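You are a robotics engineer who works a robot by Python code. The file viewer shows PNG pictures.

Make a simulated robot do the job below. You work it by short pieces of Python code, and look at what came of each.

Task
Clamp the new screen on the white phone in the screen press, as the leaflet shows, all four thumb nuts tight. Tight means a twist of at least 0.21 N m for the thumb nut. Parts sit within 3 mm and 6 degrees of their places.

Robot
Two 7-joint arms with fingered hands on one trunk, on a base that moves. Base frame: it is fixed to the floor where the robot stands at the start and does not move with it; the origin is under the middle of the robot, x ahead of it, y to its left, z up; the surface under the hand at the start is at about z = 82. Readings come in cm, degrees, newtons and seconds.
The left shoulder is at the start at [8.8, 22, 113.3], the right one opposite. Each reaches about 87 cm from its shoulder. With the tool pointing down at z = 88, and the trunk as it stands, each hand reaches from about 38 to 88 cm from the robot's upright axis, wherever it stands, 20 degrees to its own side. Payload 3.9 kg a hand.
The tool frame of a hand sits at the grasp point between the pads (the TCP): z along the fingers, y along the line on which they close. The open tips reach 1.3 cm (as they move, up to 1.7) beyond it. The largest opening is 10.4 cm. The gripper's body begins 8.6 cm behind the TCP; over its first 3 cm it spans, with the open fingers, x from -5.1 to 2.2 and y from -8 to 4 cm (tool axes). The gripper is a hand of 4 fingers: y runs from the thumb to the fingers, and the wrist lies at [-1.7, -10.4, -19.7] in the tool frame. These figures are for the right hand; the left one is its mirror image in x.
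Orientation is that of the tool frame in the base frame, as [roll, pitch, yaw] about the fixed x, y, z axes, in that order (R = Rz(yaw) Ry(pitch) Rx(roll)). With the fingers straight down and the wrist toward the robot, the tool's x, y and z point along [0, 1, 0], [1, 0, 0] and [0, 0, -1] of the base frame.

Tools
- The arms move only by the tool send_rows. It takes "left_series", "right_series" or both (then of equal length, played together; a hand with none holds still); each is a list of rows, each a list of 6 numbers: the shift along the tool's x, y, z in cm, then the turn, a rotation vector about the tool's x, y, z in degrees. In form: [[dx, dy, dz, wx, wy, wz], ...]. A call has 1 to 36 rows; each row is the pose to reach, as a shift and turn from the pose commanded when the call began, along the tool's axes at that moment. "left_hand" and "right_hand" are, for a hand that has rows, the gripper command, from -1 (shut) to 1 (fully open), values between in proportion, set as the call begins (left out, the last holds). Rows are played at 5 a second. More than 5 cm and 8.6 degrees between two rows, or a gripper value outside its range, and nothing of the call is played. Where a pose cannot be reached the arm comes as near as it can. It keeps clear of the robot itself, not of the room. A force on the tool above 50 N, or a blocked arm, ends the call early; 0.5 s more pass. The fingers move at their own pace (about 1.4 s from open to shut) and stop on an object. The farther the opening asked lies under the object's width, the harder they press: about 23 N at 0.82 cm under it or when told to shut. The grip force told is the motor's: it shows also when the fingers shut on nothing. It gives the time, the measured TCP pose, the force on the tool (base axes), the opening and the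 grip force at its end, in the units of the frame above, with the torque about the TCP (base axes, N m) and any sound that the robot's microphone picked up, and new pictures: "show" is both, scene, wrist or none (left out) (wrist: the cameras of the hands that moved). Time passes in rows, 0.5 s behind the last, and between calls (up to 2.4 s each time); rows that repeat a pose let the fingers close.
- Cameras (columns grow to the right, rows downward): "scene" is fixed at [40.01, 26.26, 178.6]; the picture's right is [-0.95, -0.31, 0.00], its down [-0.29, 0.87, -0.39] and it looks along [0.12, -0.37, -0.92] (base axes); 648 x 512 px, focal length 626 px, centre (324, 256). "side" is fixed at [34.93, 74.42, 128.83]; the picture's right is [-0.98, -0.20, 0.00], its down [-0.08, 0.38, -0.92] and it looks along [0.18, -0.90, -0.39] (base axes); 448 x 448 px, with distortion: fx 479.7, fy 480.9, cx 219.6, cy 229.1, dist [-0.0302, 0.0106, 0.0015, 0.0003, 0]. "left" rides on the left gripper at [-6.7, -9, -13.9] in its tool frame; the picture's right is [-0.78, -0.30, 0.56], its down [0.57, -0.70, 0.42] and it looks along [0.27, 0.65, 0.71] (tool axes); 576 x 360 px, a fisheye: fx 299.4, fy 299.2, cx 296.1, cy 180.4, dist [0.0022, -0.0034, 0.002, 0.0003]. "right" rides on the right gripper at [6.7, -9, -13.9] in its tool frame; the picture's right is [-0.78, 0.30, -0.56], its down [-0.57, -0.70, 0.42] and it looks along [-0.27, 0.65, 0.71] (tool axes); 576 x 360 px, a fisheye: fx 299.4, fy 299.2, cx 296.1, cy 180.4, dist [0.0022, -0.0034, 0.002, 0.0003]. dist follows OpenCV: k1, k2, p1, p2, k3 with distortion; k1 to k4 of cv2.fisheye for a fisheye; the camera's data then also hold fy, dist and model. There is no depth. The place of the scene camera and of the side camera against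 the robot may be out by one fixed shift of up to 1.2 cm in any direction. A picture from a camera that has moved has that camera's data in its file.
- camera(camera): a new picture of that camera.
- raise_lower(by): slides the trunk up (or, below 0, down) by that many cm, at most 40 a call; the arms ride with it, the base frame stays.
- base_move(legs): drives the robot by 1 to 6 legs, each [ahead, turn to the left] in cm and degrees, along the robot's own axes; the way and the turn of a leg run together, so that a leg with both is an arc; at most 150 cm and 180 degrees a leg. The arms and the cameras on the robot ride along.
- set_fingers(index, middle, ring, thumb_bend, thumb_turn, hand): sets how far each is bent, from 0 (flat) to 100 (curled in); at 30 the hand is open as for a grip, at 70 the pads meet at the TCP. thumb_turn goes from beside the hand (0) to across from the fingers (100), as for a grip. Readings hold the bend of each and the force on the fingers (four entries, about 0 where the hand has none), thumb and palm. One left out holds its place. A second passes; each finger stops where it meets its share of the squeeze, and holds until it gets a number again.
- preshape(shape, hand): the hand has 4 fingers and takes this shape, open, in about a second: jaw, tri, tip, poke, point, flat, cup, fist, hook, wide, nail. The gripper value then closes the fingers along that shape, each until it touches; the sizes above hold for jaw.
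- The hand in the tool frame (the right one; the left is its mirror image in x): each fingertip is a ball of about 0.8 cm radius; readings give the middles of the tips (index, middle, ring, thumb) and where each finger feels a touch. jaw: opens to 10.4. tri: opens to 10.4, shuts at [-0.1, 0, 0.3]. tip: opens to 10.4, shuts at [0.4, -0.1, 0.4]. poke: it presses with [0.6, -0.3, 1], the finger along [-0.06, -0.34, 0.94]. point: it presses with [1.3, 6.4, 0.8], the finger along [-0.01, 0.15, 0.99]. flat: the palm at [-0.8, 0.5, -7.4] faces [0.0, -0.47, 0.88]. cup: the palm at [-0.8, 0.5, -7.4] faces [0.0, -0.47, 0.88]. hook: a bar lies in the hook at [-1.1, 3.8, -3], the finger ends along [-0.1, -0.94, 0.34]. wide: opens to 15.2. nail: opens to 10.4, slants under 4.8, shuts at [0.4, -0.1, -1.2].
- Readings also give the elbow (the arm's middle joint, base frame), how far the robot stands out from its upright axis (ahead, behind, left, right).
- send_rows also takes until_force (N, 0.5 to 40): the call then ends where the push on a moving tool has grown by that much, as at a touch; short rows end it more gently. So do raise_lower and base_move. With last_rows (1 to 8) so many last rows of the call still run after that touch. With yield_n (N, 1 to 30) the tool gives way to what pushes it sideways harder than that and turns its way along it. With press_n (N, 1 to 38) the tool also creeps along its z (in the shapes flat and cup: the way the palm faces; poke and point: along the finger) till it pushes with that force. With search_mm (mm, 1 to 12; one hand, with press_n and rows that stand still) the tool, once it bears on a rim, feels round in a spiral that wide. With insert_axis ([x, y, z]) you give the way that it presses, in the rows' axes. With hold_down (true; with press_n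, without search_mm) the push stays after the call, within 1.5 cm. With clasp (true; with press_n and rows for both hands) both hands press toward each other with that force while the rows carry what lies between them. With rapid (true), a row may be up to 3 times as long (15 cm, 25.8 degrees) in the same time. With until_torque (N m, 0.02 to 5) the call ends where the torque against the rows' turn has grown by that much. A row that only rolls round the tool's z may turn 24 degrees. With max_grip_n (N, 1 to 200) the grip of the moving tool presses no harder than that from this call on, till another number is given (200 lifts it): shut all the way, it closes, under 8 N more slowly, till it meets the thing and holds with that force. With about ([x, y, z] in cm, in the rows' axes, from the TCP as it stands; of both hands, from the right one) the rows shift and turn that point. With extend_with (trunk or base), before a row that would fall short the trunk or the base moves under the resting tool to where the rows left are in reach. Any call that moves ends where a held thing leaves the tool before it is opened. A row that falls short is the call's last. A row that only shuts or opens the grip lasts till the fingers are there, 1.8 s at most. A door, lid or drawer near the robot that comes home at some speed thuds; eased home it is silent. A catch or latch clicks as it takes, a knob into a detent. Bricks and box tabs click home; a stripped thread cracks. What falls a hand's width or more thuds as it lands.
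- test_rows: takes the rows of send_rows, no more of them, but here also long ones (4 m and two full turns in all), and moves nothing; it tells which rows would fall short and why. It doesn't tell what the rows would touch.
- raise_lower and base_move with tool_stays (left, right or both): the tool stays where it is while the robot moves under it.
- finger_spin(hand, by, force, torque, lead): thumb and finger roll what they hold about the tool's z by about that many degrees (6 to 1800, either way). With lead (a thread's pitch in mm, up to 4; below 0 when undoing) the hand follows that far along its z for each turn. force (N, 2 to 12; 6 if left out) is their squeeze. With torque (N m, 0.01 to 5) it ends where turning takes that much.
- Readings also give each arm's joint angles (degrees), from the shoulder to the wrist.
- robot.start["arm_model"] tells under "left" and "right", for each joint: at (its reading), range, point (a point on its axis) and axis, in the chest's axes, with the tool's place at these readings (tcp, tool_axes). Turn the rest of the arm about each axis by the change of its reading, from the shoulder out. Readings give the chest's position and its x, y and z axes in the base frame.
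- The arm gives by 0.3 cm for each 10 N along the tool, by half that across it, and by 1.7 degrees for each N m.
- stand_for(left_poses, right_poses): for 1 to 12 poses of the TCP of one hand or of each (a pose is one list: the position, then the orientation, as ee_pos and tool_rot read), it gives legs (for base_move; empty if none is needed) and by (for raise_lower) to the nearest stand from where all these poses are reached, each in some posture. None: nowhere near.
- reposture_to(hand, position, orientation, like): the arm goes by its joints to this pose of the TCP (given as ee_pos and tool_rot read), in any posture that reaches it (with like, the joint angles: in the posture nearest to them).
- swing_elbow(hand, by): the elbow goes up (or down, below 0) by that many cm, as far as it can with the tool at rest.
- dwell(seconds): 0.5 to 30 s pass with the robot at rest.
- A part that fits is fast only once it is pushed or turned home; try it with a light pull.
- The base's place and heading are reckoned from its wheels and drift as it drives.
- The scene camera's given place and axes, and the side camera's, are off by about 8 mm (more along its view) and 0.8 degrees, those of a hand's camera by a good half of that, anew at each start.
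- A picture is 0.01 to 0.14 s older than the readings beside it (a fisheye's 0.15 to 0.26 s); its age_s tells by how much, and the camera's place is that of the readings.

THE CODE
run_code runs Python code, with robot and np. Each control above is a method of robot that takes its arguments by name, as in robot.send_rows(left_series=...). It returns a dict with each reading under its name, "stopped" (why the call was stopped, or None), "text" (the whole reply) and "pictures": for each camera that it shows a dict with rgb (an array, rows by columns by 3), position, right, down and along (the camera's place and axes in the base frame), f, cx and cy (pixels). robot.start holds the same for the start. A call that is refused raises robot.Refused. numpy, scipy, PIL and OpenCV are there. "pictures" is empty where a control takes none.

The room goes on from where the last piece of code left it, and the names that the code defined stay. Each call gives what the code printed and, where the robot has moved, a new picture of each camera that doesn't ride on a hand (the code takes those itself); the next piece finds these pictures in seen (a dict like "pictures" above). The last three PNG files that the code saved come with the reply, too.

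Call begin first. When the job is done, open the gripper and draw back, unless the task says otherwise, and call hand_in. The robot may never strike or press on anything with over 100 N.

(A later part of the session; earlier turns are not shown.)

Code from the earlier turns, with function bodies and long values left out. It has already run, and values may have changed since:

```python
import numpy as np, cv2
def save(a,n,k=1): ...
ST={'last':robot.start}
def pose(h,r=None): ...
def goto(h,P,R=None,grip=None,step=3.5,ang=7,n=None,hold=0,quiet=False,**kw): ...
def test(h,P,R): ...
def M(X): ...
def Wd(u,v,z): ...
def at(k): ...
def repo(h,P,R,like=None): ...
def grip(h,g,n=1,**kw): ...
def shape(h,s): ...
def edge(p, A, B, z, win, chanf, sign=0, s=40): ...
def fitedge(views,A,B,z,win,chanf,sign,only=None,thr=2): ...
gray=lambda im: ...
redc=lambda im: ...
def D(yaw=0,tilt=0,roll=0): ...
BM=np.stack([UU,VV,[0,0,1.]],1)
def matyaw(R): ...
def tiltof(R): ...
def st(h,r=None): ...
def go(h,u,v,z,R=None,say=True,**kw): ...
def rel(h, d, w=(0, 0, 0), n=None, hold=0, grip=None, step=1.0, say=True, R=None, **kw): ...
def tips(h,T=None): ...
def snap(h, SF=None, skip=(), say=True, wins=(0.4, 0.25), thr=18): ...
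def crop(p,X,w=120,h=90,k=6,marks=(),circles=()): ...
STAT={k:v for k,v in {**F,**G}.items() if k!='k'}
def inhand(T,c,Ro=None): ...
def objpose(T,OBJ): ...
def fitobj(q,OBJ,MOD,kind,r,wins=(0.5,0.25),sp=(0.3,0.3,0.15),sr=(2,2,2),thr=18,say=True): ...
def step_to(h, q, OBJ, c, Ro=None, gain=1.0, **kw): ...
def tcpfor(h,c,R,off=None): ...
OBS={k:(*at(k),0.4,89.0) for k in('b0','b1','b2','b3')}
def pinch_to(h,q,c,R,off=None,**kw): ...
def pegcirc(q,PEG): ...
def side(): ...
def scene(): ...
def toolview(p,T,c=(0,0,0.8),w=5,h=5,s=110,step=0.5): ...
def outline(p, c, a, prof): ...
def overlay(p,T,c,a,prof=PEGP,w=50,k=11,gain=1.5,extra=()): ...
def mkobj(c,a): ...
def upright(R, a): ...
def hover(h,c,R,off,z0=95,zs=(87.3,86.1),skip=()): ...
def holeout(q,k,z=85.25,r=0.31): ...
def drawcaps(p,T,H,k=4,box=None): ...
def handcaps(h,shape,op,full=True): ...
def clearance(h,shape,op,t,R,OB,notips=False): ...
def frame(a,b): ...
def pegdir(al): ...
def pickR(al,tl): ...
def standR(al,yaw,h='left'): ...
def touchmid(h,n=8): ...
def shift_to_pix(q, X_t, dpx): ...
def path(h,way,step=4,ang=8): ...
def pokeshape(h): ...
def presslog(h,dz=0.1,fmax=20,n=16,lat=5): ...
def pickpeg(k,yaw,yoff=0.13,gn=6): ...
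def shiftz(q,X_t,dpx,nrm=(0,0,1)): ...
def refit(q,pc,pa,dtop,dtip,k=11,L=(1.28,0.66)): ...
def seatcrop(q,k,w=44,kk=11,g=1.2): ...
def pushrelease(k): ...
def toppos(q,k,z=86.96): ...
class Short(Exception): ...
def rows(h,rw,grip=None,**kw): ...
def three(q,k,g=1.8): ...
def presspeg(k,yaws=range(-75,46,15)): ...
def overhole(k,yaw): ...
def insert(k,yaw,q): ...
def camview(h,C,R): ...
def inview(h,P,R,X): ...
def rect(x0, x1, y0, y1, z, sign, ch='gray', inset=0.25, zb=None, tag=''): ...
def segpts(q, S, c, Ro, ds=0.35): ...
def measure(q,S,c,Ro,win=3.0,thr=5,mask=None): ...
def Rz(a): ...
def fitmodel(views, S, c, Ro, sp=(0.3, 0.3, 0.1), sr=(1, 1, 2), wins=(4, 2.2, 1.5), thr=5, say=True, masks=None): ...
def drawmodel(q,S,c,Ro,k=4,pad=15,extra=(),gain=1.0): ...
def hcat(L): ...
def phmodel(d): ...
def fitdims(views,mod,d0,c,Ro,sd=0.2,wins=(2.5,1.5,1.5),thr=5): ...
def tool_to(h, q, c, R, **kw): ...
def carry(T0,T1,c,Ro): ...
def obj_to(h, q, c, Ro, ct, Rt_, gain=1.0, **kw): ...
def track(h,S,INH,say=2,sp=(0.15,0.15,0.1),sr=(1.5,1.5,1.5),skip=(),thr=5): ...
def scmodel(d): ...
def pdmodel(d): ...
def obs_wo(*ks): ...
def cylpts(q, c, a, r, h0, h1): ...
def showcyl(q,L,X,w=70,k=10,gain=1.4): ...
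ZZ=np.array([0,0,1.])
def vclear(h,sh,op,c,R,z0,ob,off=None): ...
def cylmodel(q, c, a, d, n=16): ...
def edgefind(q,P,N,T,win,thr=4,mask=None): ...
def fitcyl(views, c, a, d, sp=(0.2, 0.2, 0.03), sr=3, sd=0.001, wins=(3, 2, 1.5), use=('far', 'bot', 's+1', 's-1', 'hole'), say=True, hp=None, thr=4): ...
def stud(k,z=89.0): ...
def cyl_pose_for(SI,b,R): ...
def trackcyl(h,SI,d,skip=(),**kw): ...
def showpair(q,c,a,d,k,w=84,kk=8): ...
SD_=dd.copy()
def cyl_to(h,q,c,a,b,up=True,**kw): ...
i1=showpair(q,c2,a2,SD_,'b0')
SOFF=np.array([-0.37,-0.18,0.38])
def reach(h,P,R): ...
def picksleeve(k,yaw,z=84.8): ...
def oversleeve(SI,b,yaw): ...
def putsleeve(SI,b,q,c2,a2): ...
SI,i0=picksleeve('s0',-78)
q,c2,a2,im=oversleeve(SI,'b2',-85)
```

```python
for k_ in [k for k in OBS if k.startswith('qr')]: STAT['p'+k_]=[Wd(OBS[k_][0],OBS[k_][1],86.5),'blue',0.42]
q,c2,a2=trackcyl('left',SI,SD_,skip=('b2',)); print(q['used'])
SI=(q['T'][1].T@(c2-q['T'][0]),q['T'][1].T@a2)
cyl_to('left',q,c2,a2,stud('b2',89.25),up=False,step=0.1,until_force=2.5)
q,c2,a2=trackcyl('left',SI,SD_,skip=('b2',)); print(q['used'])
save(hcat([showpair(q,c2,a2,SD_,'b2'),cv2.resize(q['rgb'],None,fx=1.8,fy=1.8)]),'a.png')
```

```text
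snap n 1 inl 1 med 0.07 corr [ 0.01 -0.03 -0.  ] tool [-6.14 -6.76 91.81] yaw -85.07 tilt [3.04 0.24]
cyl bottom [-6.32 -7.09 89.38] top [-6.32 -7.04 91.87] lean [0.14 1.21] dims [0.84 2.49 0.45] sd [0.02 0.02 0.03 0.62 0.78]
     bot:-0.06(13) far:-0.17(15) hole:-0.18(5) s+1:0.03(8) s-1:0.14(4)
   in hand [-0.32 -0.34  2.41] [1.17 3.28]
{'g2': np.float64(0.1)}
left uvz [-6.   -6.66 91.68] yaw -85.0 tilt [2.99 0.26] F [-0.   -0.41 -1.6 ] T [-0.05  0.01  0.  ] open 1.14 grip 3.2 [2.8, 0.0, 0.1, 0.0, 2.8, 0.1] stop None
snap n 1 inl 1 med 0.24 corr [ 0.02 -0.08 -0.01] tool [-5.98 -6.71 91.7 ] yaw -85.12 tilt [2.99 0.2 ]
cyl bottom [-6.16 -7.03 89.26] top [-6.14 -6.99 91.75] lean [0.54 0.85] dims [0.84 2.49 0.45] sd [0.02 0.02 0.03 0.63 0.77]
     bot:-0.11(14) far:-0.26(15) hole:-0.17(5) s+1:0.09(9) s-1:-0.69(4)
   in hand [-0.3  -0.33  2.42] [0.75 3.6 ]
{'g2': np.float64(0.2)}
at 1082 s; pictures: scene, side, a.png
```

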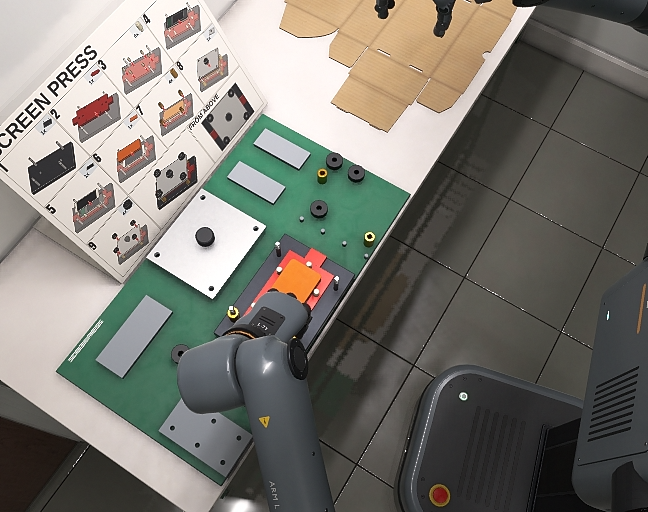

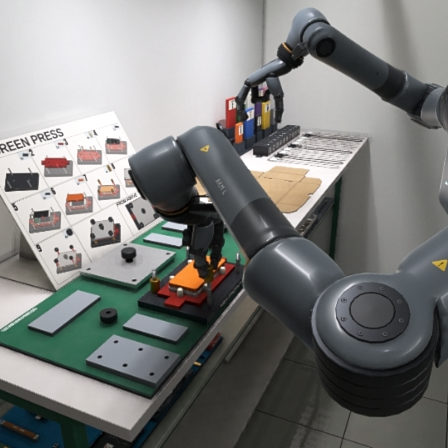

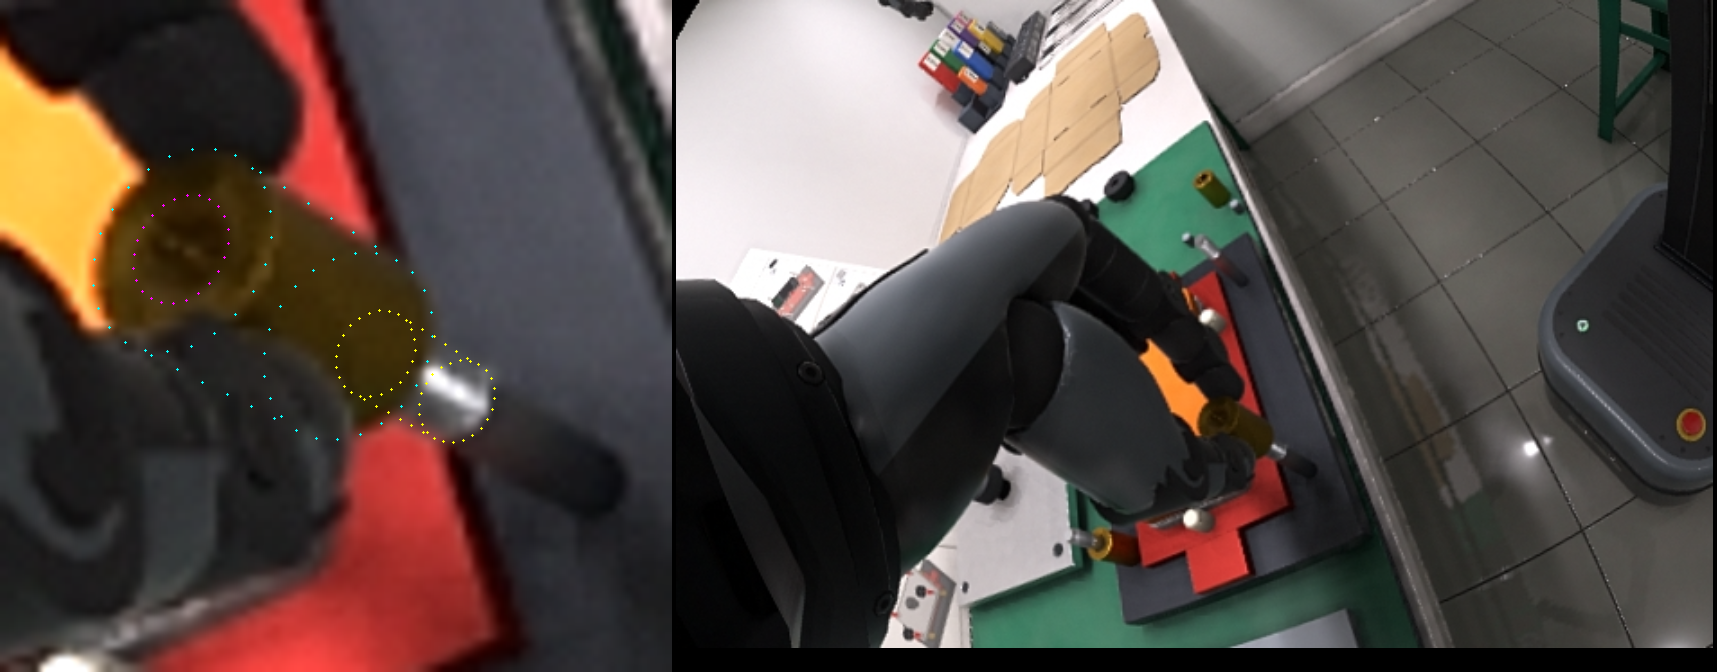

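```python
SI=(q['T'][1].T@(c2-q['T'][0]),q['T'][1].T@a2)
t,R_=q['T']; d1=stud('b2',89.15)+[0,-0.02,0]-M(c2)
rw=[np.r_[R_.T@BM@(d1*f),0,0,0] for f in(0.5,1,1)]+[np.r_[R_.T@BM@(d1+[0,0,-0.08*i]),0,0,0] for i in range(1,15)]
r=rows('left',[[float(x) for x in a] for a in rw],until_force=2.5); st('left')
q,c2,a2=trackcyl('left',SI,SD_,skip=('b2',))
save(showpair(q,c2,a2,SD_,'b2'),'a.png')
```

```text
left uvz [-6.11 -6.68 90.42] yaw -85.0 tilt [2.99 0.26] F [ 0.52  1.26 -1.3 ] T [-0.    0.01  0.01] open 1.14 grip 3.3 [2.7, 0.1, 0.0, 0.1, 2.8, 0.0] stop None
snap n 1 inl 0 med 0.74 corr [ 0.02 -0.06  0.  ] tool [-6.08 -6.79 90.45] yaw -85.11 tilt [3.02 0.25]
cyl bottom [-6.23 -7.06 88.01] top [-6.26 -7.06 90.5 ] lean [-0.67  0.09] dims [0.84 2.49 0.45] sd [0.03 0.02 0.03 0.67 0.93]
     bot:-0.03(15) far:-0.26(13) hole:-0.40(4) s+1:0.18(8) s-1:-0.83(3)
   in hand [-0.26 -0.3   2.43] [0.13 2.37]
at 1086 s; pictures: scene, side, a.png
```

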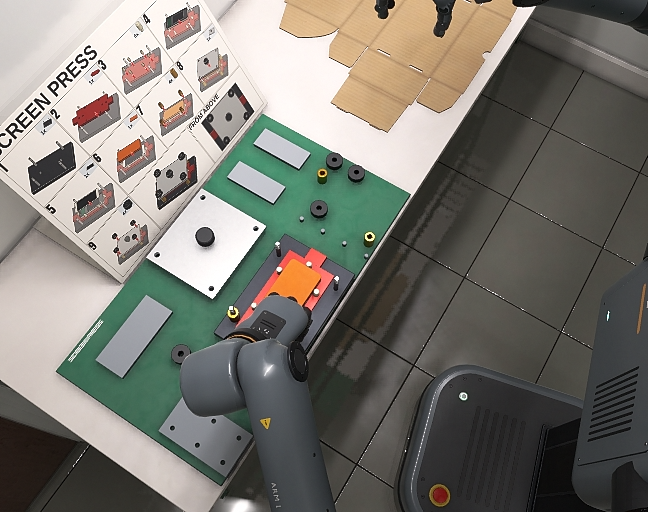

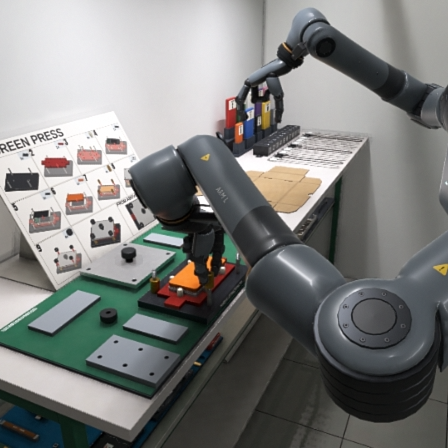

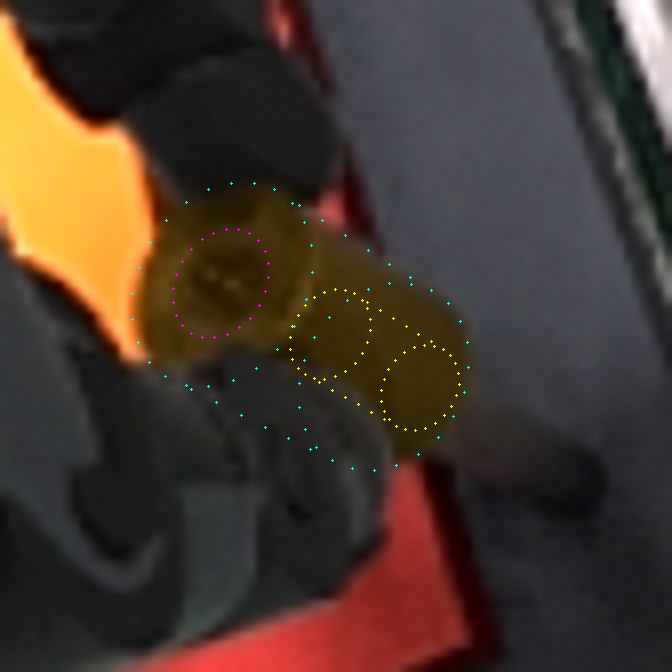

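```python
def finishsleeve(SI,b,q,c2,a2):
    r=rel('left',(0,0,84.4-M(c2)[2]),step=0.15,until_force=3.5)
    q,c2,a2=trackcyl('left',SI,SD_,skip=(b,),use=('bot','s+1','far')); i1=showpair(q,c2,a2,SD_,b,84,7)
    if M(c2)[2]>85.3: return False,i1
    grip('left',-0.46,3); rel('left',(0,0,5.5),step=0.5,until_force=3)
    q=snap('left'); c3,a3,_=fitcyl([q],Wd(*stud(b,84.42)),ZZ,SD_,sp=(0.03,0.03,0.2),sr=1,use=('far','bot','s+1','s-1'))
    OBS['sl_'+b]=(OBS[b][0],OBS[b][1],0.85,86.9)
    return True,hcat([i1,showpair(q,c3,a3,SD_,b,84,7)])
SI=(q['T'][1].T@(c2-q['T'][0]),q['T'][1].T@a2)
ok,im=finishsleeve(SI,'b2',q,c2,a2); print(ok); save(im,'a.png')
```

```text
left uvz [-6.14 -6.81 86.93] yaw -85.0 tilt [2.99 0.26] F [0.58 0.14 0.  ] T [ 0.03  0.01 -0.02] open 1.14 grip 3.4 [2.9, 0.2, 0.0, 0.0, 2.9, 0.1] stop None
snap n 1 inl 0 med 2.32 corr [-0.01  0.02 -0.  ] tool [-6.11 -6.81 86.84] yaw -85.02 tilt [3.03 0.25]
cyl bottom [-6.24 -7.09 84.4 ] top [-6.33 -7.15 86.89] lean [-2.17 -1.31] dims [0.84 2.49 0.45] sd [0.04 0.03 0.03 0.92 1.33]
     bot:-0.11(14) far:0.06(9) s+1:0.13(9)
   in hand [-0.27 -0.28  2.43] [-1.13  0.77]
left uvz [-6.04 -6.75 92.38] yaw -85.1 tilt [2.99 0.26] F [0.46 0.21 0.8 ] T [-0.01 -0.02 -0.04] open 2.74 grip 0.1 [0.0, 0.0, 0.0, 0.0, 0.0, 0.0] stop None
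snap n 3 inl 3 med 0.31 corr [-0.05 -0.02 -0.01] tool [-6.12 -6.84 92.31] yaw -85.10 tilt [3.01 0.24]
cyl bottom [-6.27 -7.09 84.43] top [-6.27 -7.08 86.91] lean [0.03 0.23] dims [0.84 2.49 0.45] sd [0.02 0.02 0.05 0.56 0.65]
     bot:0.04(16) far:0.07(15) s+1:-0.15(8) s-1:-0.01(9)
True
at 1096 s; pictures: scene, side, a.png
```

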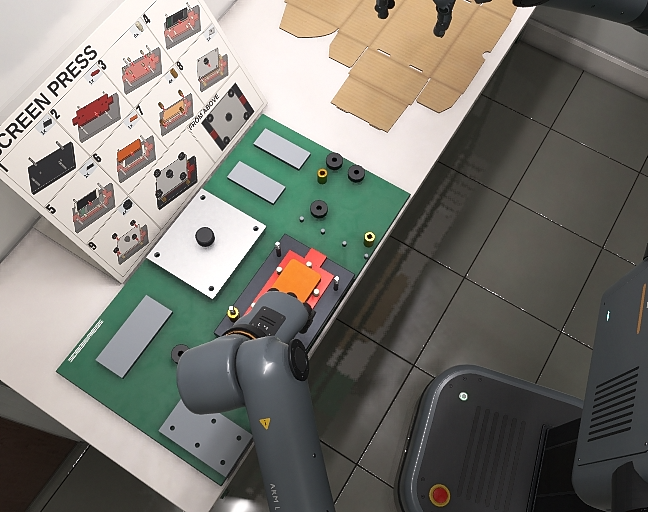

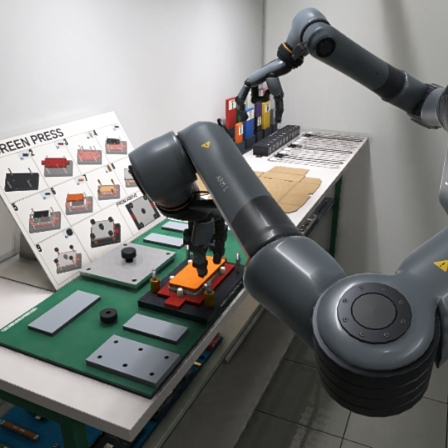

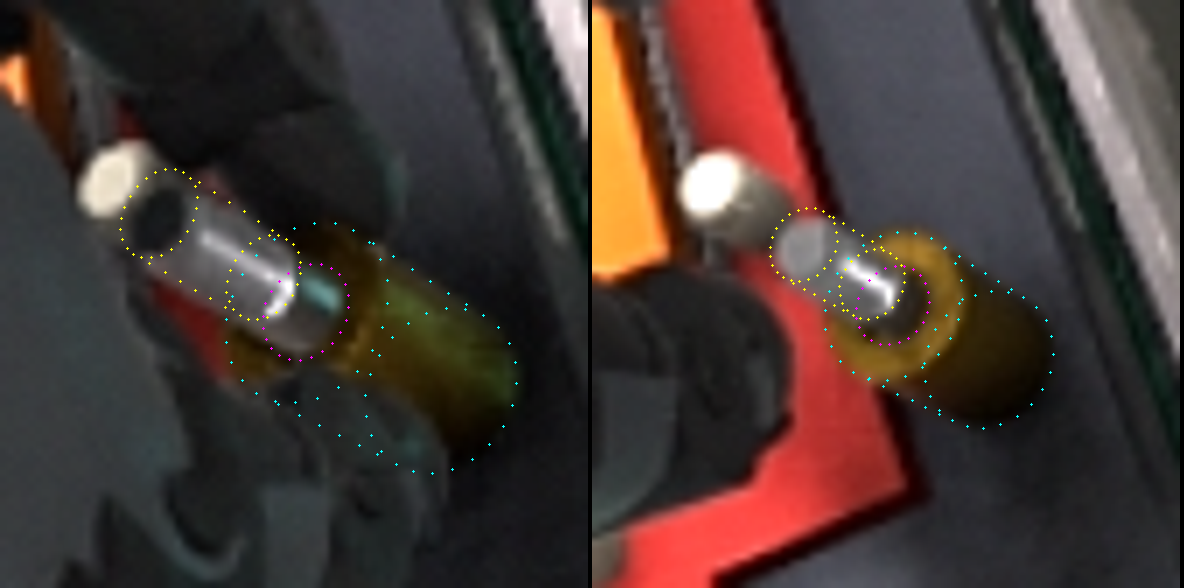

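```python
for i,v in enumerate((4.33,0.13,-4.07,-8.3)): OBS['pin%d'%i]=(14.0,v,0.35,83.8)
for k_ in [k for k in STAT if k.startswith('pqr')]: STAT.pop(k_)
SOFF=np.array([-0.44,-0.18,0.38])
rel('left',(0,0,1.5),step=1.5,say=False)
SI,i0=picksleeve('s3',-15)
q,c2,a2,im=oversleeve(SI,'b3',-60)
save(hcat([i0,im]),'a.png')
```

```text
clear (0.87, 'pin3', [0.0, -2.3, 0.3])
snap n 1 inl 1 med 0.07 corr [-0.   -0.06 -0.04] tool [16.09 -6.82 87.18] yaw -14.99 tilt [0.97 2.99]
snap n 0 inl 1 med 0.00 corr [0. 0. 0.] tool [16.07 -7.06 85.26] yaw -14.92 tilt [0.51 3.1 ]
cyl bottom [16.37 -7.24 82.86] top [16.37 -7.24 85.35] lean [0. 0.] dims [0.84 2.49 0.45] sd [0.01 0.01 0.01 0.05 0.05]
     bot:-0.06(15) far:-0.12(16) hole:-0.15(8) s+1:0.37(8) s-1:0.44(9)
left uvz [16.11 -7.08 85.33] yaw -14.9 tilt [0.53 3.17] F [-0.01  0.07 -0.1 ] T [-0.01  0.01 -0.01] open 1.23 grip 6.1 [5.1, 0.0, 0.1, 0.0, 5.2, 0.0] stop None
snap n 0 inl 1 med 0.00 corr [0. 0. 0.] tool [16.07 -7.06 85.26] yaw -14.92 tilt [0.51 3.11]
cyl bottom [16.33 -7.31 82.86] top [16.31 -7.3  85.35] lean [-0.48  0.19] dims [0.84 2.49 0.45] sd [0.01 0.02 0.02 0.7  0.55]
     bot:0.03(14) far:-0.14(14) hole:-0.11(8) s+1:0.28(9) s-1:0.43(4)
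(array([-0.34, -0.31,  2.39]), array([ 0.01,  0.06, -1.  ]))
left uvz [16.16 -6.98 93.35] yaw -14.9 tilt [0.48 2.97] F [ 0.37  0.19 -0.7 ] T [ 0.01  0.   -0.05] open 1.29 grip 6.3 [5.3, 0.0, 0.1, 0.1, 5.3, 0.0] stop None
snap n 2 inl 0 med 1.38 corr [ 0.04 -0.03  0.01] tool [ 6.17 -6.83 93.42] yaw -60.22 tilt [2.83 1.34]
cyl bottom [ 6.2  -7.25 91.02] top [ 6.14 -7.25 93.51] lean [-1.26  0.15] dims [0.84 2.49 0.45] sd [0.02 0.03 0.03 0.76 0.62]
     bot:-0.05(15) far:-0.07(15) hole:0.11(4) s+1:0.06(9) s-1:0.49(3)
   in hand [-0.37 -0.31  2.39] [0.51 2.1 ]
left uvz [ 6.28 -6.81 91.82] yaw -60.2 tilt [2.84 1.28] F [-0.15 -0.24  0.1 ] T [0.01 0.   0.  ] open 1.3 grip 6.3 [5.2, 0.0, 0.0, 0.1, 5.3, 0.0] stop None
snap n 1 inl 1 med 0.06 corr [0.02 0.03 0.03] tool [ 6.23 -6.79 91.82] yaw -60.15 tilt [2.81 1.32]
cyl bottom [ 6.23 -7.2  89.42] top [ 6.21 -7.2  91.91] lean [-0.55  0.07] dims [0.84 2.49 0.45] sd [0.02 0.03 0.03 0.83 0.62]
     bot:-0.02(15) far:-0.11(16) hole:-0.11(3) s+1:-0.10(8) s-1:0.86(6)
   in hand [-0.35 -0.33  2.39] [0.07 2.65]
stud [ 6.21 -7.18 89.  ]
at 1113 s; pictures: scene, side, a.png
```

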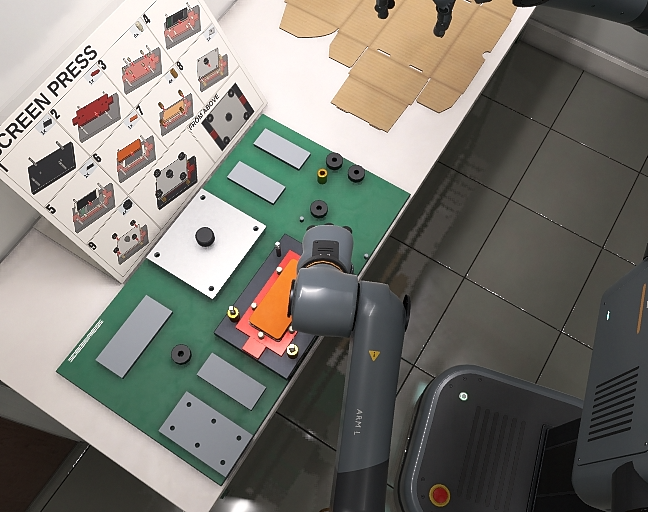

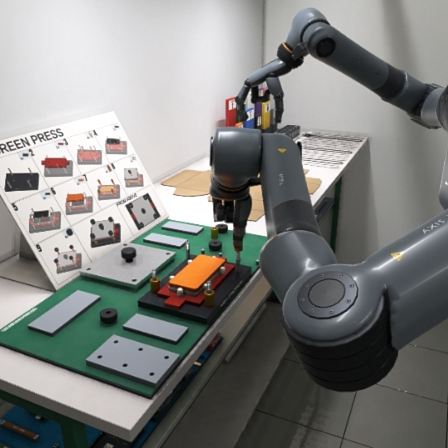

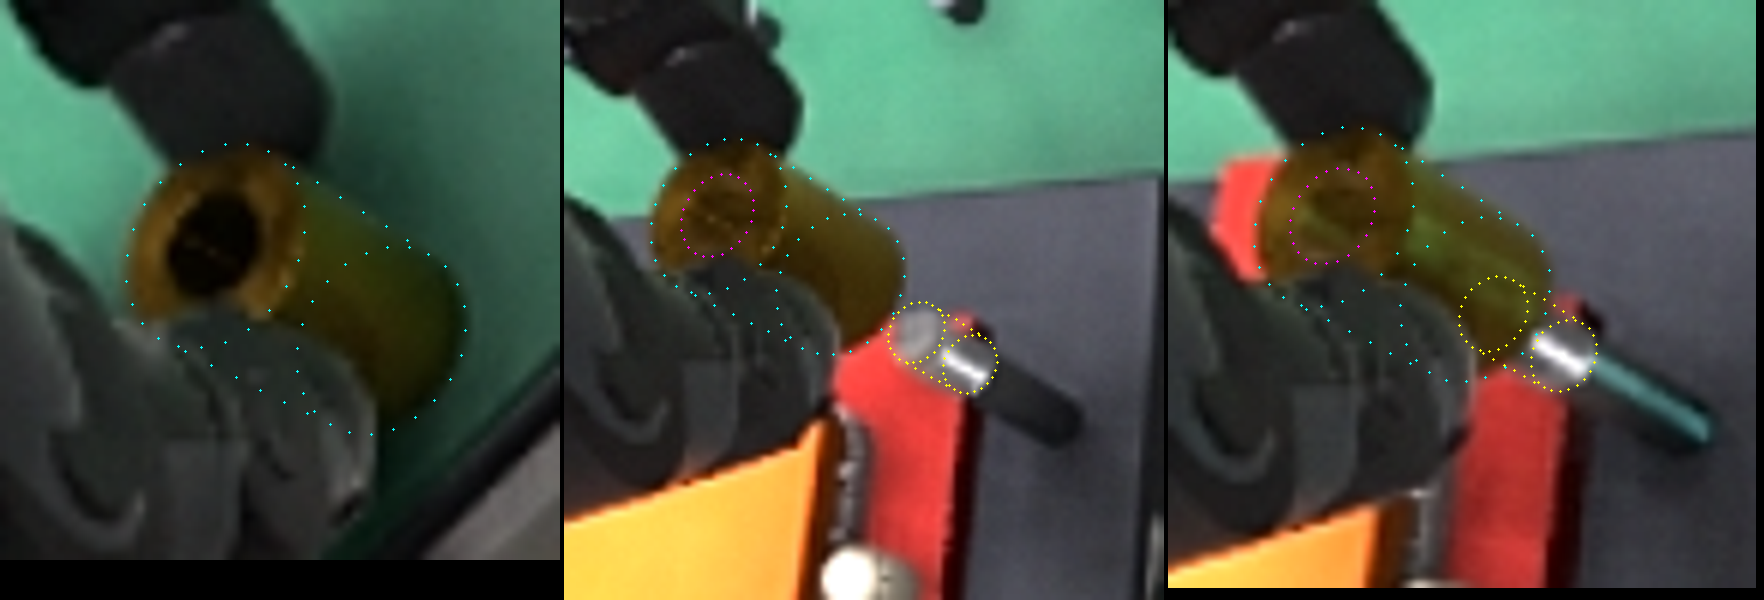

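```python
def startsleeve(SI,b,q,c2,a2):
    t,R_=q['T']; d1=stud(b,89.2)-M(c2)
    rw=[np.r_[R_.T@BM@(d1*f),0,0,0] for f in(0.5,1,1)]+[np.r_[R_.T@BM@(d1+[0,0,-0.08*i]),0,0,0] for i in range(1,15)]
    r=rows('left',[[float(x) for x in a] for a in rw],until_force=2.5); st('left')
    q,c2,a2=trackcyl('left',SI,SD_,skip=(b,)); return (not r['stopped']) and M(c2)[2]<88.4,q,c2,a2
ok,q,c2,a2=startsleeve(SI,'b3',q,c2,a2)
if ok: ok,im=finishsleeve(SI,'b3',q,c2,a2)
else: im=showpair(q,c2,a2,SD_,'b3')
print(ok); save(im,'a.png')
```

```text
left uvz [ 6.21 -6.76 90.49] yaw -60.1 tilt [2.84 1.28] F [-0.68 -0.16 -0.7 ] T [ 0.03 -0.   -0.01] open 1.3 grip 5.8 [5.3, 0.0, 0.0, 0.1, 5.3, 0.1] stop None
snap n 1 inl 1 med 0.05 corr [-0.02  0.03  0.01] tool [ 6.22 -6.71 90.47] yaw -60.23 tilt [2.83 1.28]
cyl bottom [ 6.23 -7.09 88.06] top [ 6.19 -7.11 90.55] lean [-0.79 -0.42] dims [0.84 2.49 0.45] sd [0.02 0.03 0.03 0.88 0.62]
     bot:0.05(12) far:-0.36(15) hole:-0.16(5) s+1:-0.08(9) s-1:0.78(4)
   in hand [-0.32 -0.31  2.4 ] [-0.26  2.2 ]
left uvz [ 6.14 -6.68 86.95] yaw -60.2 tilt [2.79 1.37] F [ 0.55 -0.59  0.7 ] T [0.02 0.   0.01] open 1.16 grip 6.1 [5.6, 0.0, 0.0, 0.0, 5.6, 0.1] stop None
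snap n 0 inl 1 med 0.00 corr [0. 0. 0.] tool [ 6.17 -6.73 86.85] yaw -60.23 tilt [2.81 1.29]
cyl bottom [ 6.18 -7.15 84.45] top [ 6.16 -7.14 86.93] lean [-0.56  0.15] dims [0.84 2.49 0.45] sd [0.03 0.03 0.03 1.07 1.14]
     bot:0.01(11) far:-0.05(11) s+1:-0.57(9)
   in hand [-0.36 -0.32  2.39] [0.14 2.68]
left uvz [ 6.13 -6.67 92.2 ] yaw -60.1 tilt [2.79 1.37] F [0.56 0.24 0.  ] T [0.01 0.   0.  ] open 2.72 grip 0.0 [0.0, 0.1, 0.1, 0.0, 0.1, 0.1] stop None
snap n 2 inl 2 med 0.20 corr [ 0.01 -0.04  0.01] tool [ 6.13 -6.72 92.21] yaw -60.20 tilt [2.82 1.34]
cyl bottom [ 6.17 -7.14 84.5 ] top [ 6.17 -7.15 86.99] lean [ 0.1  -0.16] dims [0.84 2.49 0.45] sd [0.02 0.03 0.06 0.66 0.55]
     bot:-0.05(16) far:0.13(13) s+1:-0.39(8) s-1:-0.23(9)
True
at 1128 s; pictures: scene, side, a.png
```

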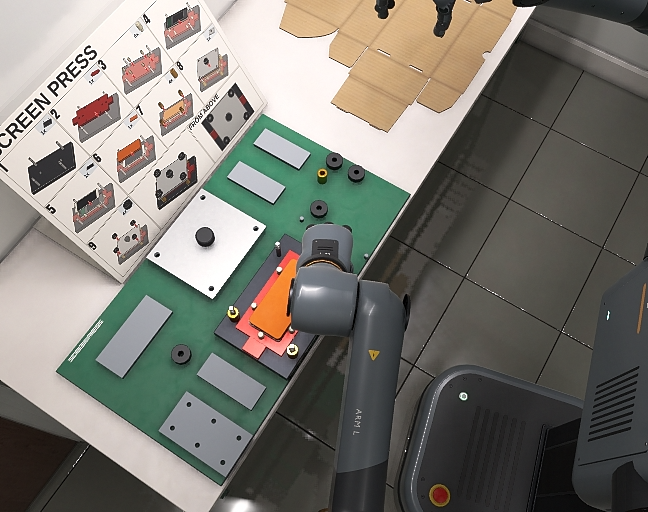

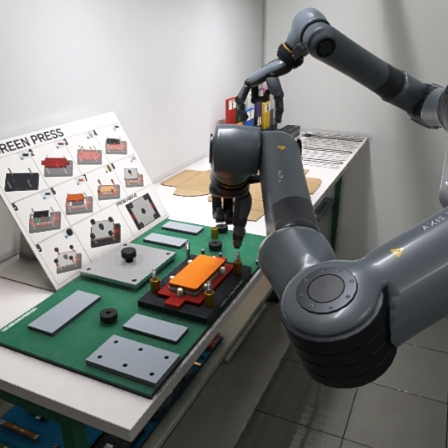

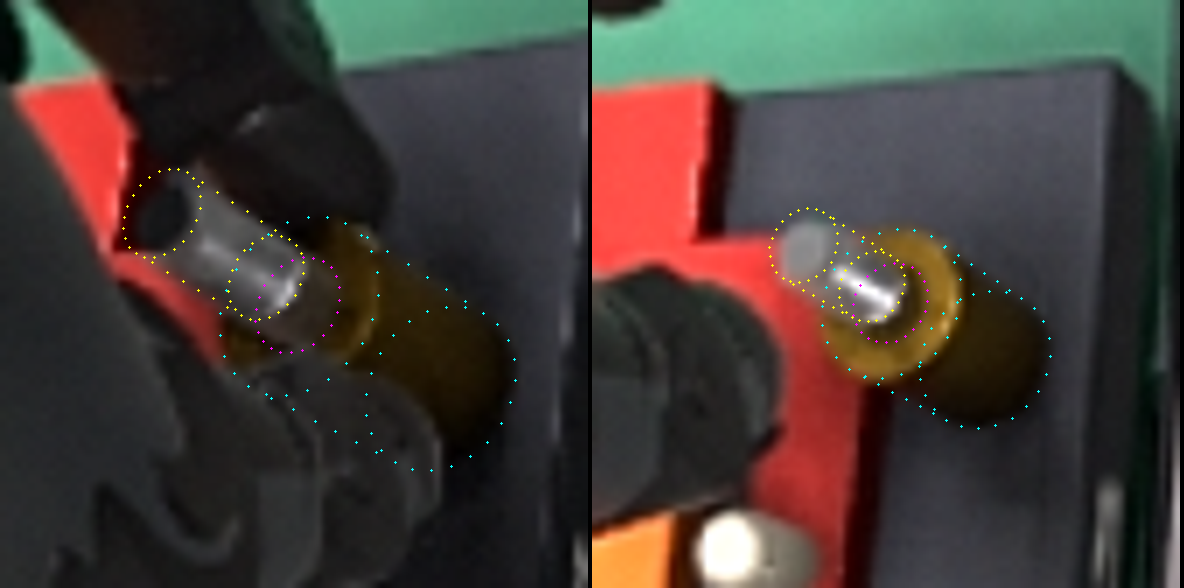

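```python
print(test('right',pose('right')[0]+np.array([0,-10,3]),pose('right')[1])[:40])
goto('right',pose('right')[0]+np.array([0,-10,3]),quiet=True)
def picksleeve(k,yaw,z=84.8):
    R=D(yaw,-3); c=(OBS[k][0],OBS[k][1],z); cl=vclear('left','tip',2.8,c,R,93,obs_wo(k),SOFF); print('clear',cl); assert cl[0]>0.3
    P=tcpfor('left',(c[0],c[1],92.5),R,SOFF); reach('left',P,R); goto('left',P,R,grip=-0.44,quiet=True)
    P=tcpfor('left',(c[0],c[1],87),R,SOFF); reach('left',P,R); goto('left',P,R,step=2,quiet=True)
    q=snap('left'); r=pinch_to('left',q,c,R,SOFF,step=0.3,until_force=2.5); assert not r['stopped']
    for it in range(3):
        q=snap('left',skip=(k,)); cc,aa,_=fitcyl([q],Wd(c[0],c[1],82.86),ZZ,SD_,sp=(0.2,0.2,0.01),sr=0.05)
        e=q['T'][1].T@(cc+ZZ*(z-82.86)-q['T'][0])-SOFF; print('off',e)
        if abs(e[0])<0.06 or it==2: break
        m=M(cc); pinch_to('left',q,(m[0],m[1],z),R,SOFF,step=0.3)
    grip('left',-1,6,max_grip_n=6); st('left')
    q0=snap('left',skip=(k,)); c1,a1,_=fitcyl([q0],cc,aa,SD_,sp=(0.2,0.2,0.02)); SI=(q0['T'][1].T@(c1-q0['T'][0]),q0['T'][1].T@a1); print(SI)
    STAT.pop(k,None); OBS.pop(k,None)
    rel('left',(0,0,1.5),step=0.4,say=False); rel('left',(0,0,6.6),step=1.5)
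    return SI,showcyl(q0,[(c1,a1,SD_[0],0,SD_[1],(0,255,255))],c1+ZZ*1.5,70,8)
rel('left',(0,0,1.5),step=1.5,say=False)
SI,i0=picksleeve('s2',-15)
q,c2,a2,im=oversleeve(SI,'b1',-85)
save(hcat([i0,im]),'a.png')
```

```text
every row is in reach
right fingertips a
clear (1.12, 'table', [0.0, -2.3, 0.3])
snap n 1 inl 1 med 0.10 corr [-0.08 -0.03 -0.01] tool [22.16  5.81 87.32] yaw -15.15 tilt [0.96 2.94]
snap n 0 inl 1 med 0.00 corr [0. 0. 0.] tool [22.13  5.85 85.22] yaw -14.73 tilt [0.96 2.9 ]
cyl bottom [22.4   5.61 82.86] top [22.4   5.61 85.35] lean [0. 0.] dims [0.84 2.49 0.45] sd [0.01 0.01 0.01 0.05 0.05]
     bot:-0.01(15) far:-0.09(16) hole:-0.07(7) s+1:0.03(8) s-1:-0.07(8)
off [ 0.12 -0.    0.03]
snap n 0 inl 1 med 0.00 corr [0. 0. 0.] tool [22.03  5.83 85.29] yaw -15.17 tilt [0.47 2.5 ]
cyl bottom [22.42  5.62 82.86] top [22.42  5.62 85.35] lean [0. 0.] dims [0.84 2.49 0.45] sd [0.01 0.01 0.01 0.05 0.05]
     bot:0.22(13) far:0.18(16) hole:0.12(6) s+1:-0.08(9) s-1:0.19(9)
off [0.01 0.06 0.1 ]
left uvz [22.07  5.82 85.34] yaw -15.2 tilt [0.46 2.46] F [ 0.02 -0.03  0.04] T [-0.03 -0.01  0.02] open 1.16 grip 5.9 [5.2, 0.0, 0.1, 0.1, 5.3, 0.0] stop None
snap n 0 inl 1 med 0.00 corr [0. 0. 0.] tool [22.04  5.83 85.28] yaw -15.17 tilt [0.46 2.5 ]
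cyl bottom [22.35  5.69 82.86] top [22.38  5.65 85.35] lean [ 0.76 -0.92] dims [0.84 2.49 0.45] sd [0.01 0.02 0.02 0.62 0.51]
     bot:-0.01(14) far:-0.04(14) hole:0.06(7) s+1:-0.07(9) s-1:-0.16(5)
(array([-0.34, -0.16,  2.41]), array([-0.01,  0.03, -1.  ]))
left uvz [22.05  5.9  93.41] yaw -15.2 tilt [0.52 2.66] F [-0.02  0.51 -0.9 ] T [-0.01 -0.01  0.  ] open 1.16 grip 5.8 [5.4, 0.1, 0.0, 0.0, 5.5, 0.0] stop None
snap n 5 inl 4 med 0.05 corr [ 0.11 -0.11  0.05] tool [ 6.25  3.83 93.34] yaw -84.82 tilt [3.04 0.54]
cyl bottom [ 6.26  3.46 90.92] top [ 6.19  3.42 93.41] lean [-1.42 -0.96] dims [0.84 2.49 0.45] sd [0.02 0.02 0.03 0.56 0.69]
     bot:-0.05(15) far:-0.22(14) hole:-0.19(7) s+1:0.07(9) s-1:0.12(5)
   in hand [-0.38 -0.16  2.41] [-0.57  1.57]
left uvz [ 6.17  4.1  91.75] yaw -84.6 tilt [3.17 0.5 ] F [0.58 0.14 0.7 ] T [-0.01 -0.    0.01] open 1.16 grip 6.0 [5.2, 0.1, 0.0, 0.1, 5.3, 0.0] stop None
snap n 5 inl 4 med 0.19 corr [-0.04 -0.16 -0.04] tool [ 6.19  3.96 91.77] yaw -84.70 tilt [3.07 0.56]
cyl bottom [ 6.21  3.6  89.35] top [ 6.14  3.55 91.84] lean [-1.63 -1.05] dims [0.84 2.49 0.45] sd [0.02 0.02 0.03 0.57 0.72]
     bot:-0.03(15) far:-0.12(16) hole:-0.34(7) s+1:0.06(9) s-1:0.05(4)
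   in hand [-0.38 -0.15  2.41] [-0.62  1.39]
stud [ 6.21  3.65 89.  ]
at 1147 s; pictures: scene, side, a.png
```

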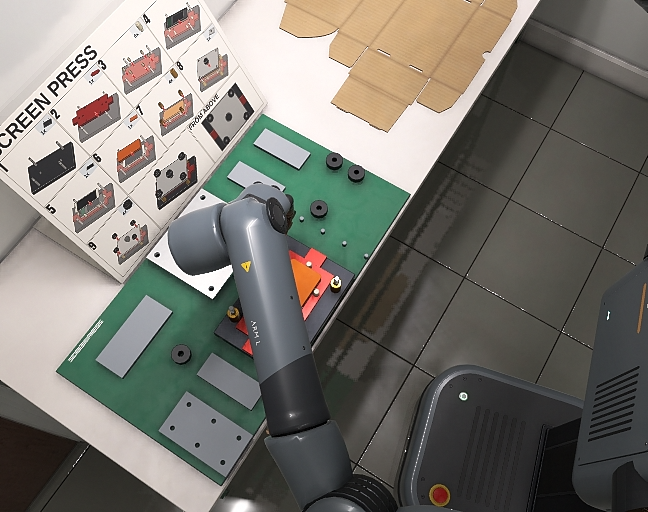

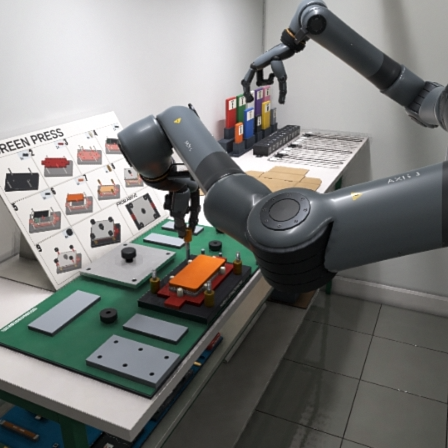

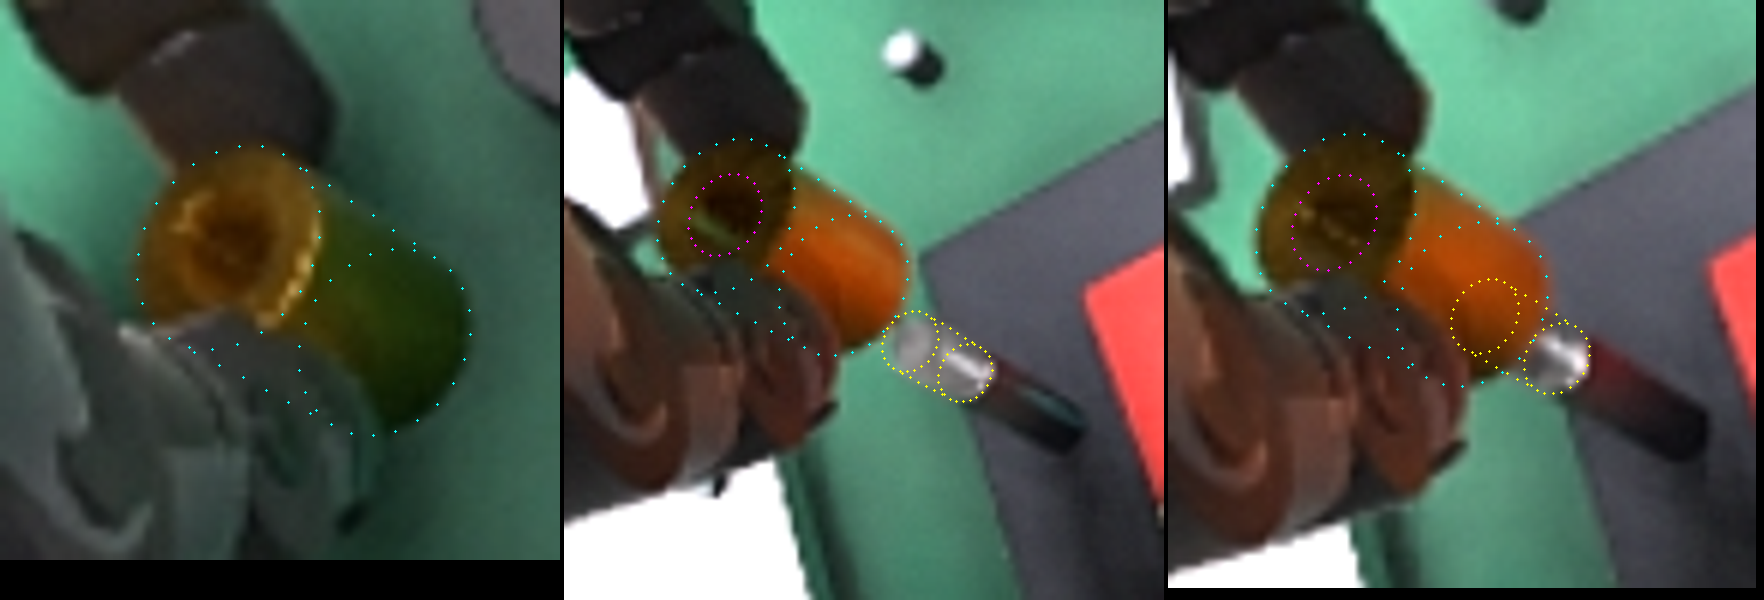

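```python
ok,q,c2,a2=startsleeve(SI,'b1',q,c2,a2)
if ok: ok,im=finishsleeve(SI,'b1',q,c2,a2)
else: im=showpair(q,c2,a2,SD_,'b1')
print(ok); save(im,'a.png')
```

```text
left uvz [ 6.12  4.16 90.46] yaw -84.6 tilt [3.16 0.6 ] F [ 0.05  0.22 -0.6 ] T [ 0.   -0.02  0.01] open 1.16 grip 5.6 [5.7, 0.0, 0.0, 0.0, 5.3, 0.0] stop None
snap n 5 inl 4 med 0.16 corr [-0.01 -0.07  0.  ] tool [ 6.17  4.01 90.47] yaw -84.68 tilt [3.09 0.58]
cyl bottom [ 6.2   3.69 88.05] top [ 6.14  3.6  90.54] lean [-1.46 -2.19] dims [0.84 2.49 0.45] sd [0.03 0.02 0.03 0.64 0.89]
     bot:-0.02(14) far:-0.03(16) hole:-0.43(3) s+1:-0.05(9) s-1:0.23(3)
   in hand [-0.34 -0.12  2.41] [-1.75  1.48]
left uvz [ 6.16  4.21 86.94] yaw -84.6 tilt [3.16 0.6 ] F [ 0.24 -0.56  0.3 ] T [-0.01 -0.   -0.01] open 1.14 grip 6.0 [5.9, 0.0, 0.0, 0.0, 5.4, 0.0] stop None
snap n 3 inl 2 med 0.25 corr [ 0.02 -0.08 -0.01] tool [ 6.17  4.08 86.88] yaw -84.75 tilt [3.08 0.59]
cyl bottom [ 6.19  3.69 84.47] top [ 6.16  3.7  86.96] lean [-0.74  0.33] dims [0.84 2.49 0.45] sd [0.04 0.03 0.03 1.2  1.76]
     bot:0.88(4) far:0.03(10) s+1:0.01(9)
   in hand [-0.4  -0.15  2.41] [0.7  2.41]
left uvz [ 6.22  4.23 92.38] yaw -84.6 tilt [3.16 0.6 ] F [-0.37 -0.19 -0.1 ] T [-0.01 -0.02 -0.03] open 2.74 grip 0.0 [0.0, 0.1, 0.1, 0.0, 0.1, 0.1] stop None
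snap n 5 inl 4 med 0.16 corr [ 0.02 -0.13 -0.01] tool [ 6.19  4.02 92.39] yaw -84.72 tilt [3.06 0.54]
cyl bottom [ 6.17  3.7  84.45] top [ 6.18  3.7  86.94] lean [0.13 0.02] dims [0.84 2.49 0.45] sd [0.02 0.02 0.05 0.67 0.69]
     bot:-0.02(8) far:0.00(14) s+1:-0.26(9) s-1:-0.09(8)
True
at 1162 s; pictures: scene, side, a.png
```

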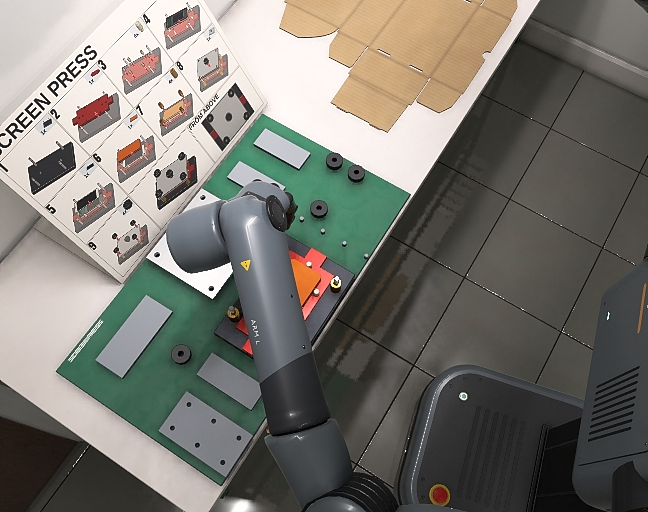

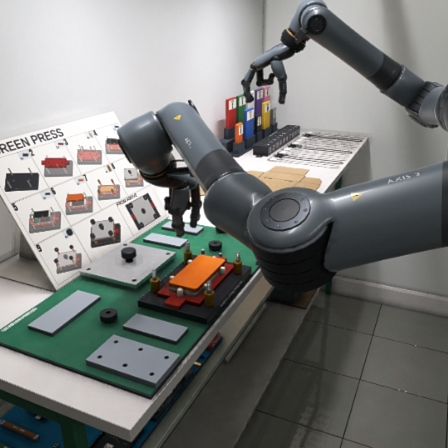

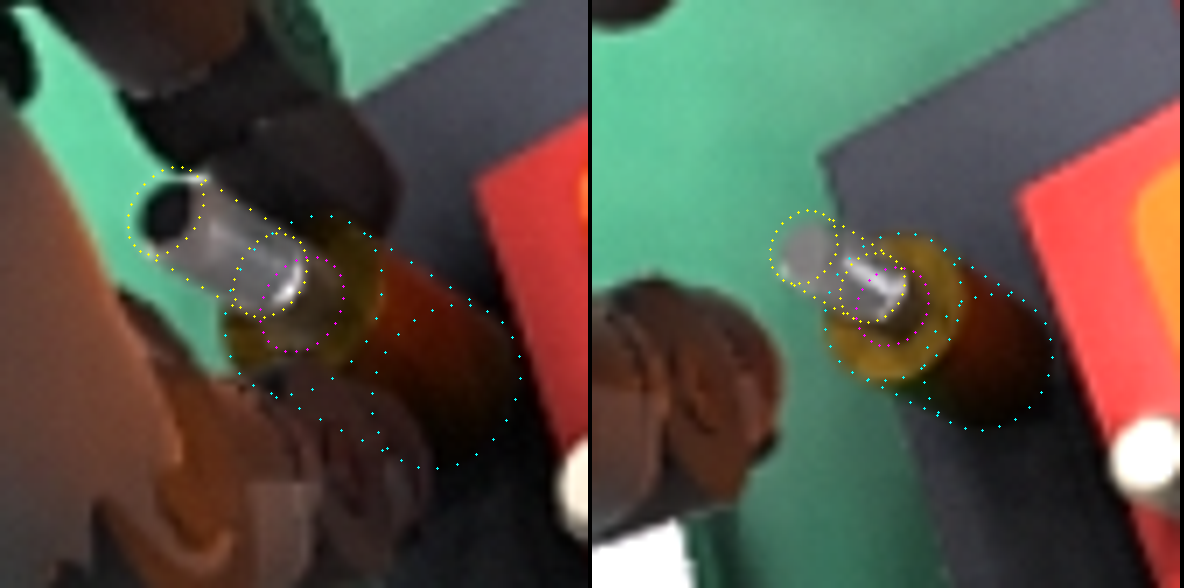

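```python
rel('left',(0,0,3),step=1.5,say=False)
shape('left','tri'); 
RK=D(0,-1.5); KOFF=np.array([0.05,0.03,0.38])
c=(1.9,14.87,85.9)
print(vclear('left','tri',4.2,c,RK,95,obs_wo('knob'),KOFF))
P=tcpfor('left',(c[0],c[1],94),RK,KOFF); reach('left',P,RK); goto('left',P,RK,grip=-0.18,quiet=True)
qa=snap('left'); print(qa['used'],ST['last']['left_fingertips'],ST['last']['left_opening'])
P=tcpfor('left',(c[0],c[1],88.6),RK,KOFF); reach('left',P,RK); goto('left',P,RK,step=2,quiet=True)
q=snap('left'); print(q['used'])
KD=(1.4,1.2,0.3)
kc,ka,KD=fitcyl([qa,q],Wd(1.9,14.87,85.55),ZZ,KD,sp=(0.2,0.2,0.1),sr=0.05,sd=0.1,use=('far','bot','s+1','s-1','near'))
save(q['rgb'],'a.png',2); save(hcat([showcyl(qq,[(kc,ZZ,KD[0],0,KD[1],(0,255,255))],kc,80,8) for qq in(qa,q)]),'b.png')
```

```text
(0.6, 'top', [0.0, -3.0, 0.3])
snap n 4 inl 4 med 0.16 corr [-0.08  0.03  0.04] tool [ 2.05 14.86 94.27] yaw -0.14 tilt [-0.32  1.5 ]
{'g0': np.float64(0.0), 'g1': np.float64(0.1), 't0': np.float64(0.3), 't1': np.float64(0.2)} [[-0.9, 2.95, 0.34], [1.05, 2.85, 0.44], [3.05, -0.66, -5.4], [0.03, -2.99, 0.34]] 4.26
snap n 3 inl 3 med 0.10 corr [ 0.02 -0.07  0.02] tool [ 1.89 14.77 89.11] yaw 0.34 tilt [0.23 1.67]
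{'g0': np.float64(0.2), 't0': np.float64(0.1), 't1': np.float64(0.1)}
cyl bottom [ 1.89 14.9  85.67] top [ 1.89 14.9  86.86] lean [-0.  0.] dims [1.48 1.19 0.3 ] sd [0.03 0.04 0.07 0.05 0.05]
     bot:0.07(16) far:-0.12(16) near:-0.55(5) s+1:0.21(9) s-1:0.27(9)
     bot:-0.15(14) far:-0.02(16) near:-0.54(7) s+1:0.03(9) s-1:-0.03(5)
at 1170 s; pictures: scene, side, a.png, b.png
```

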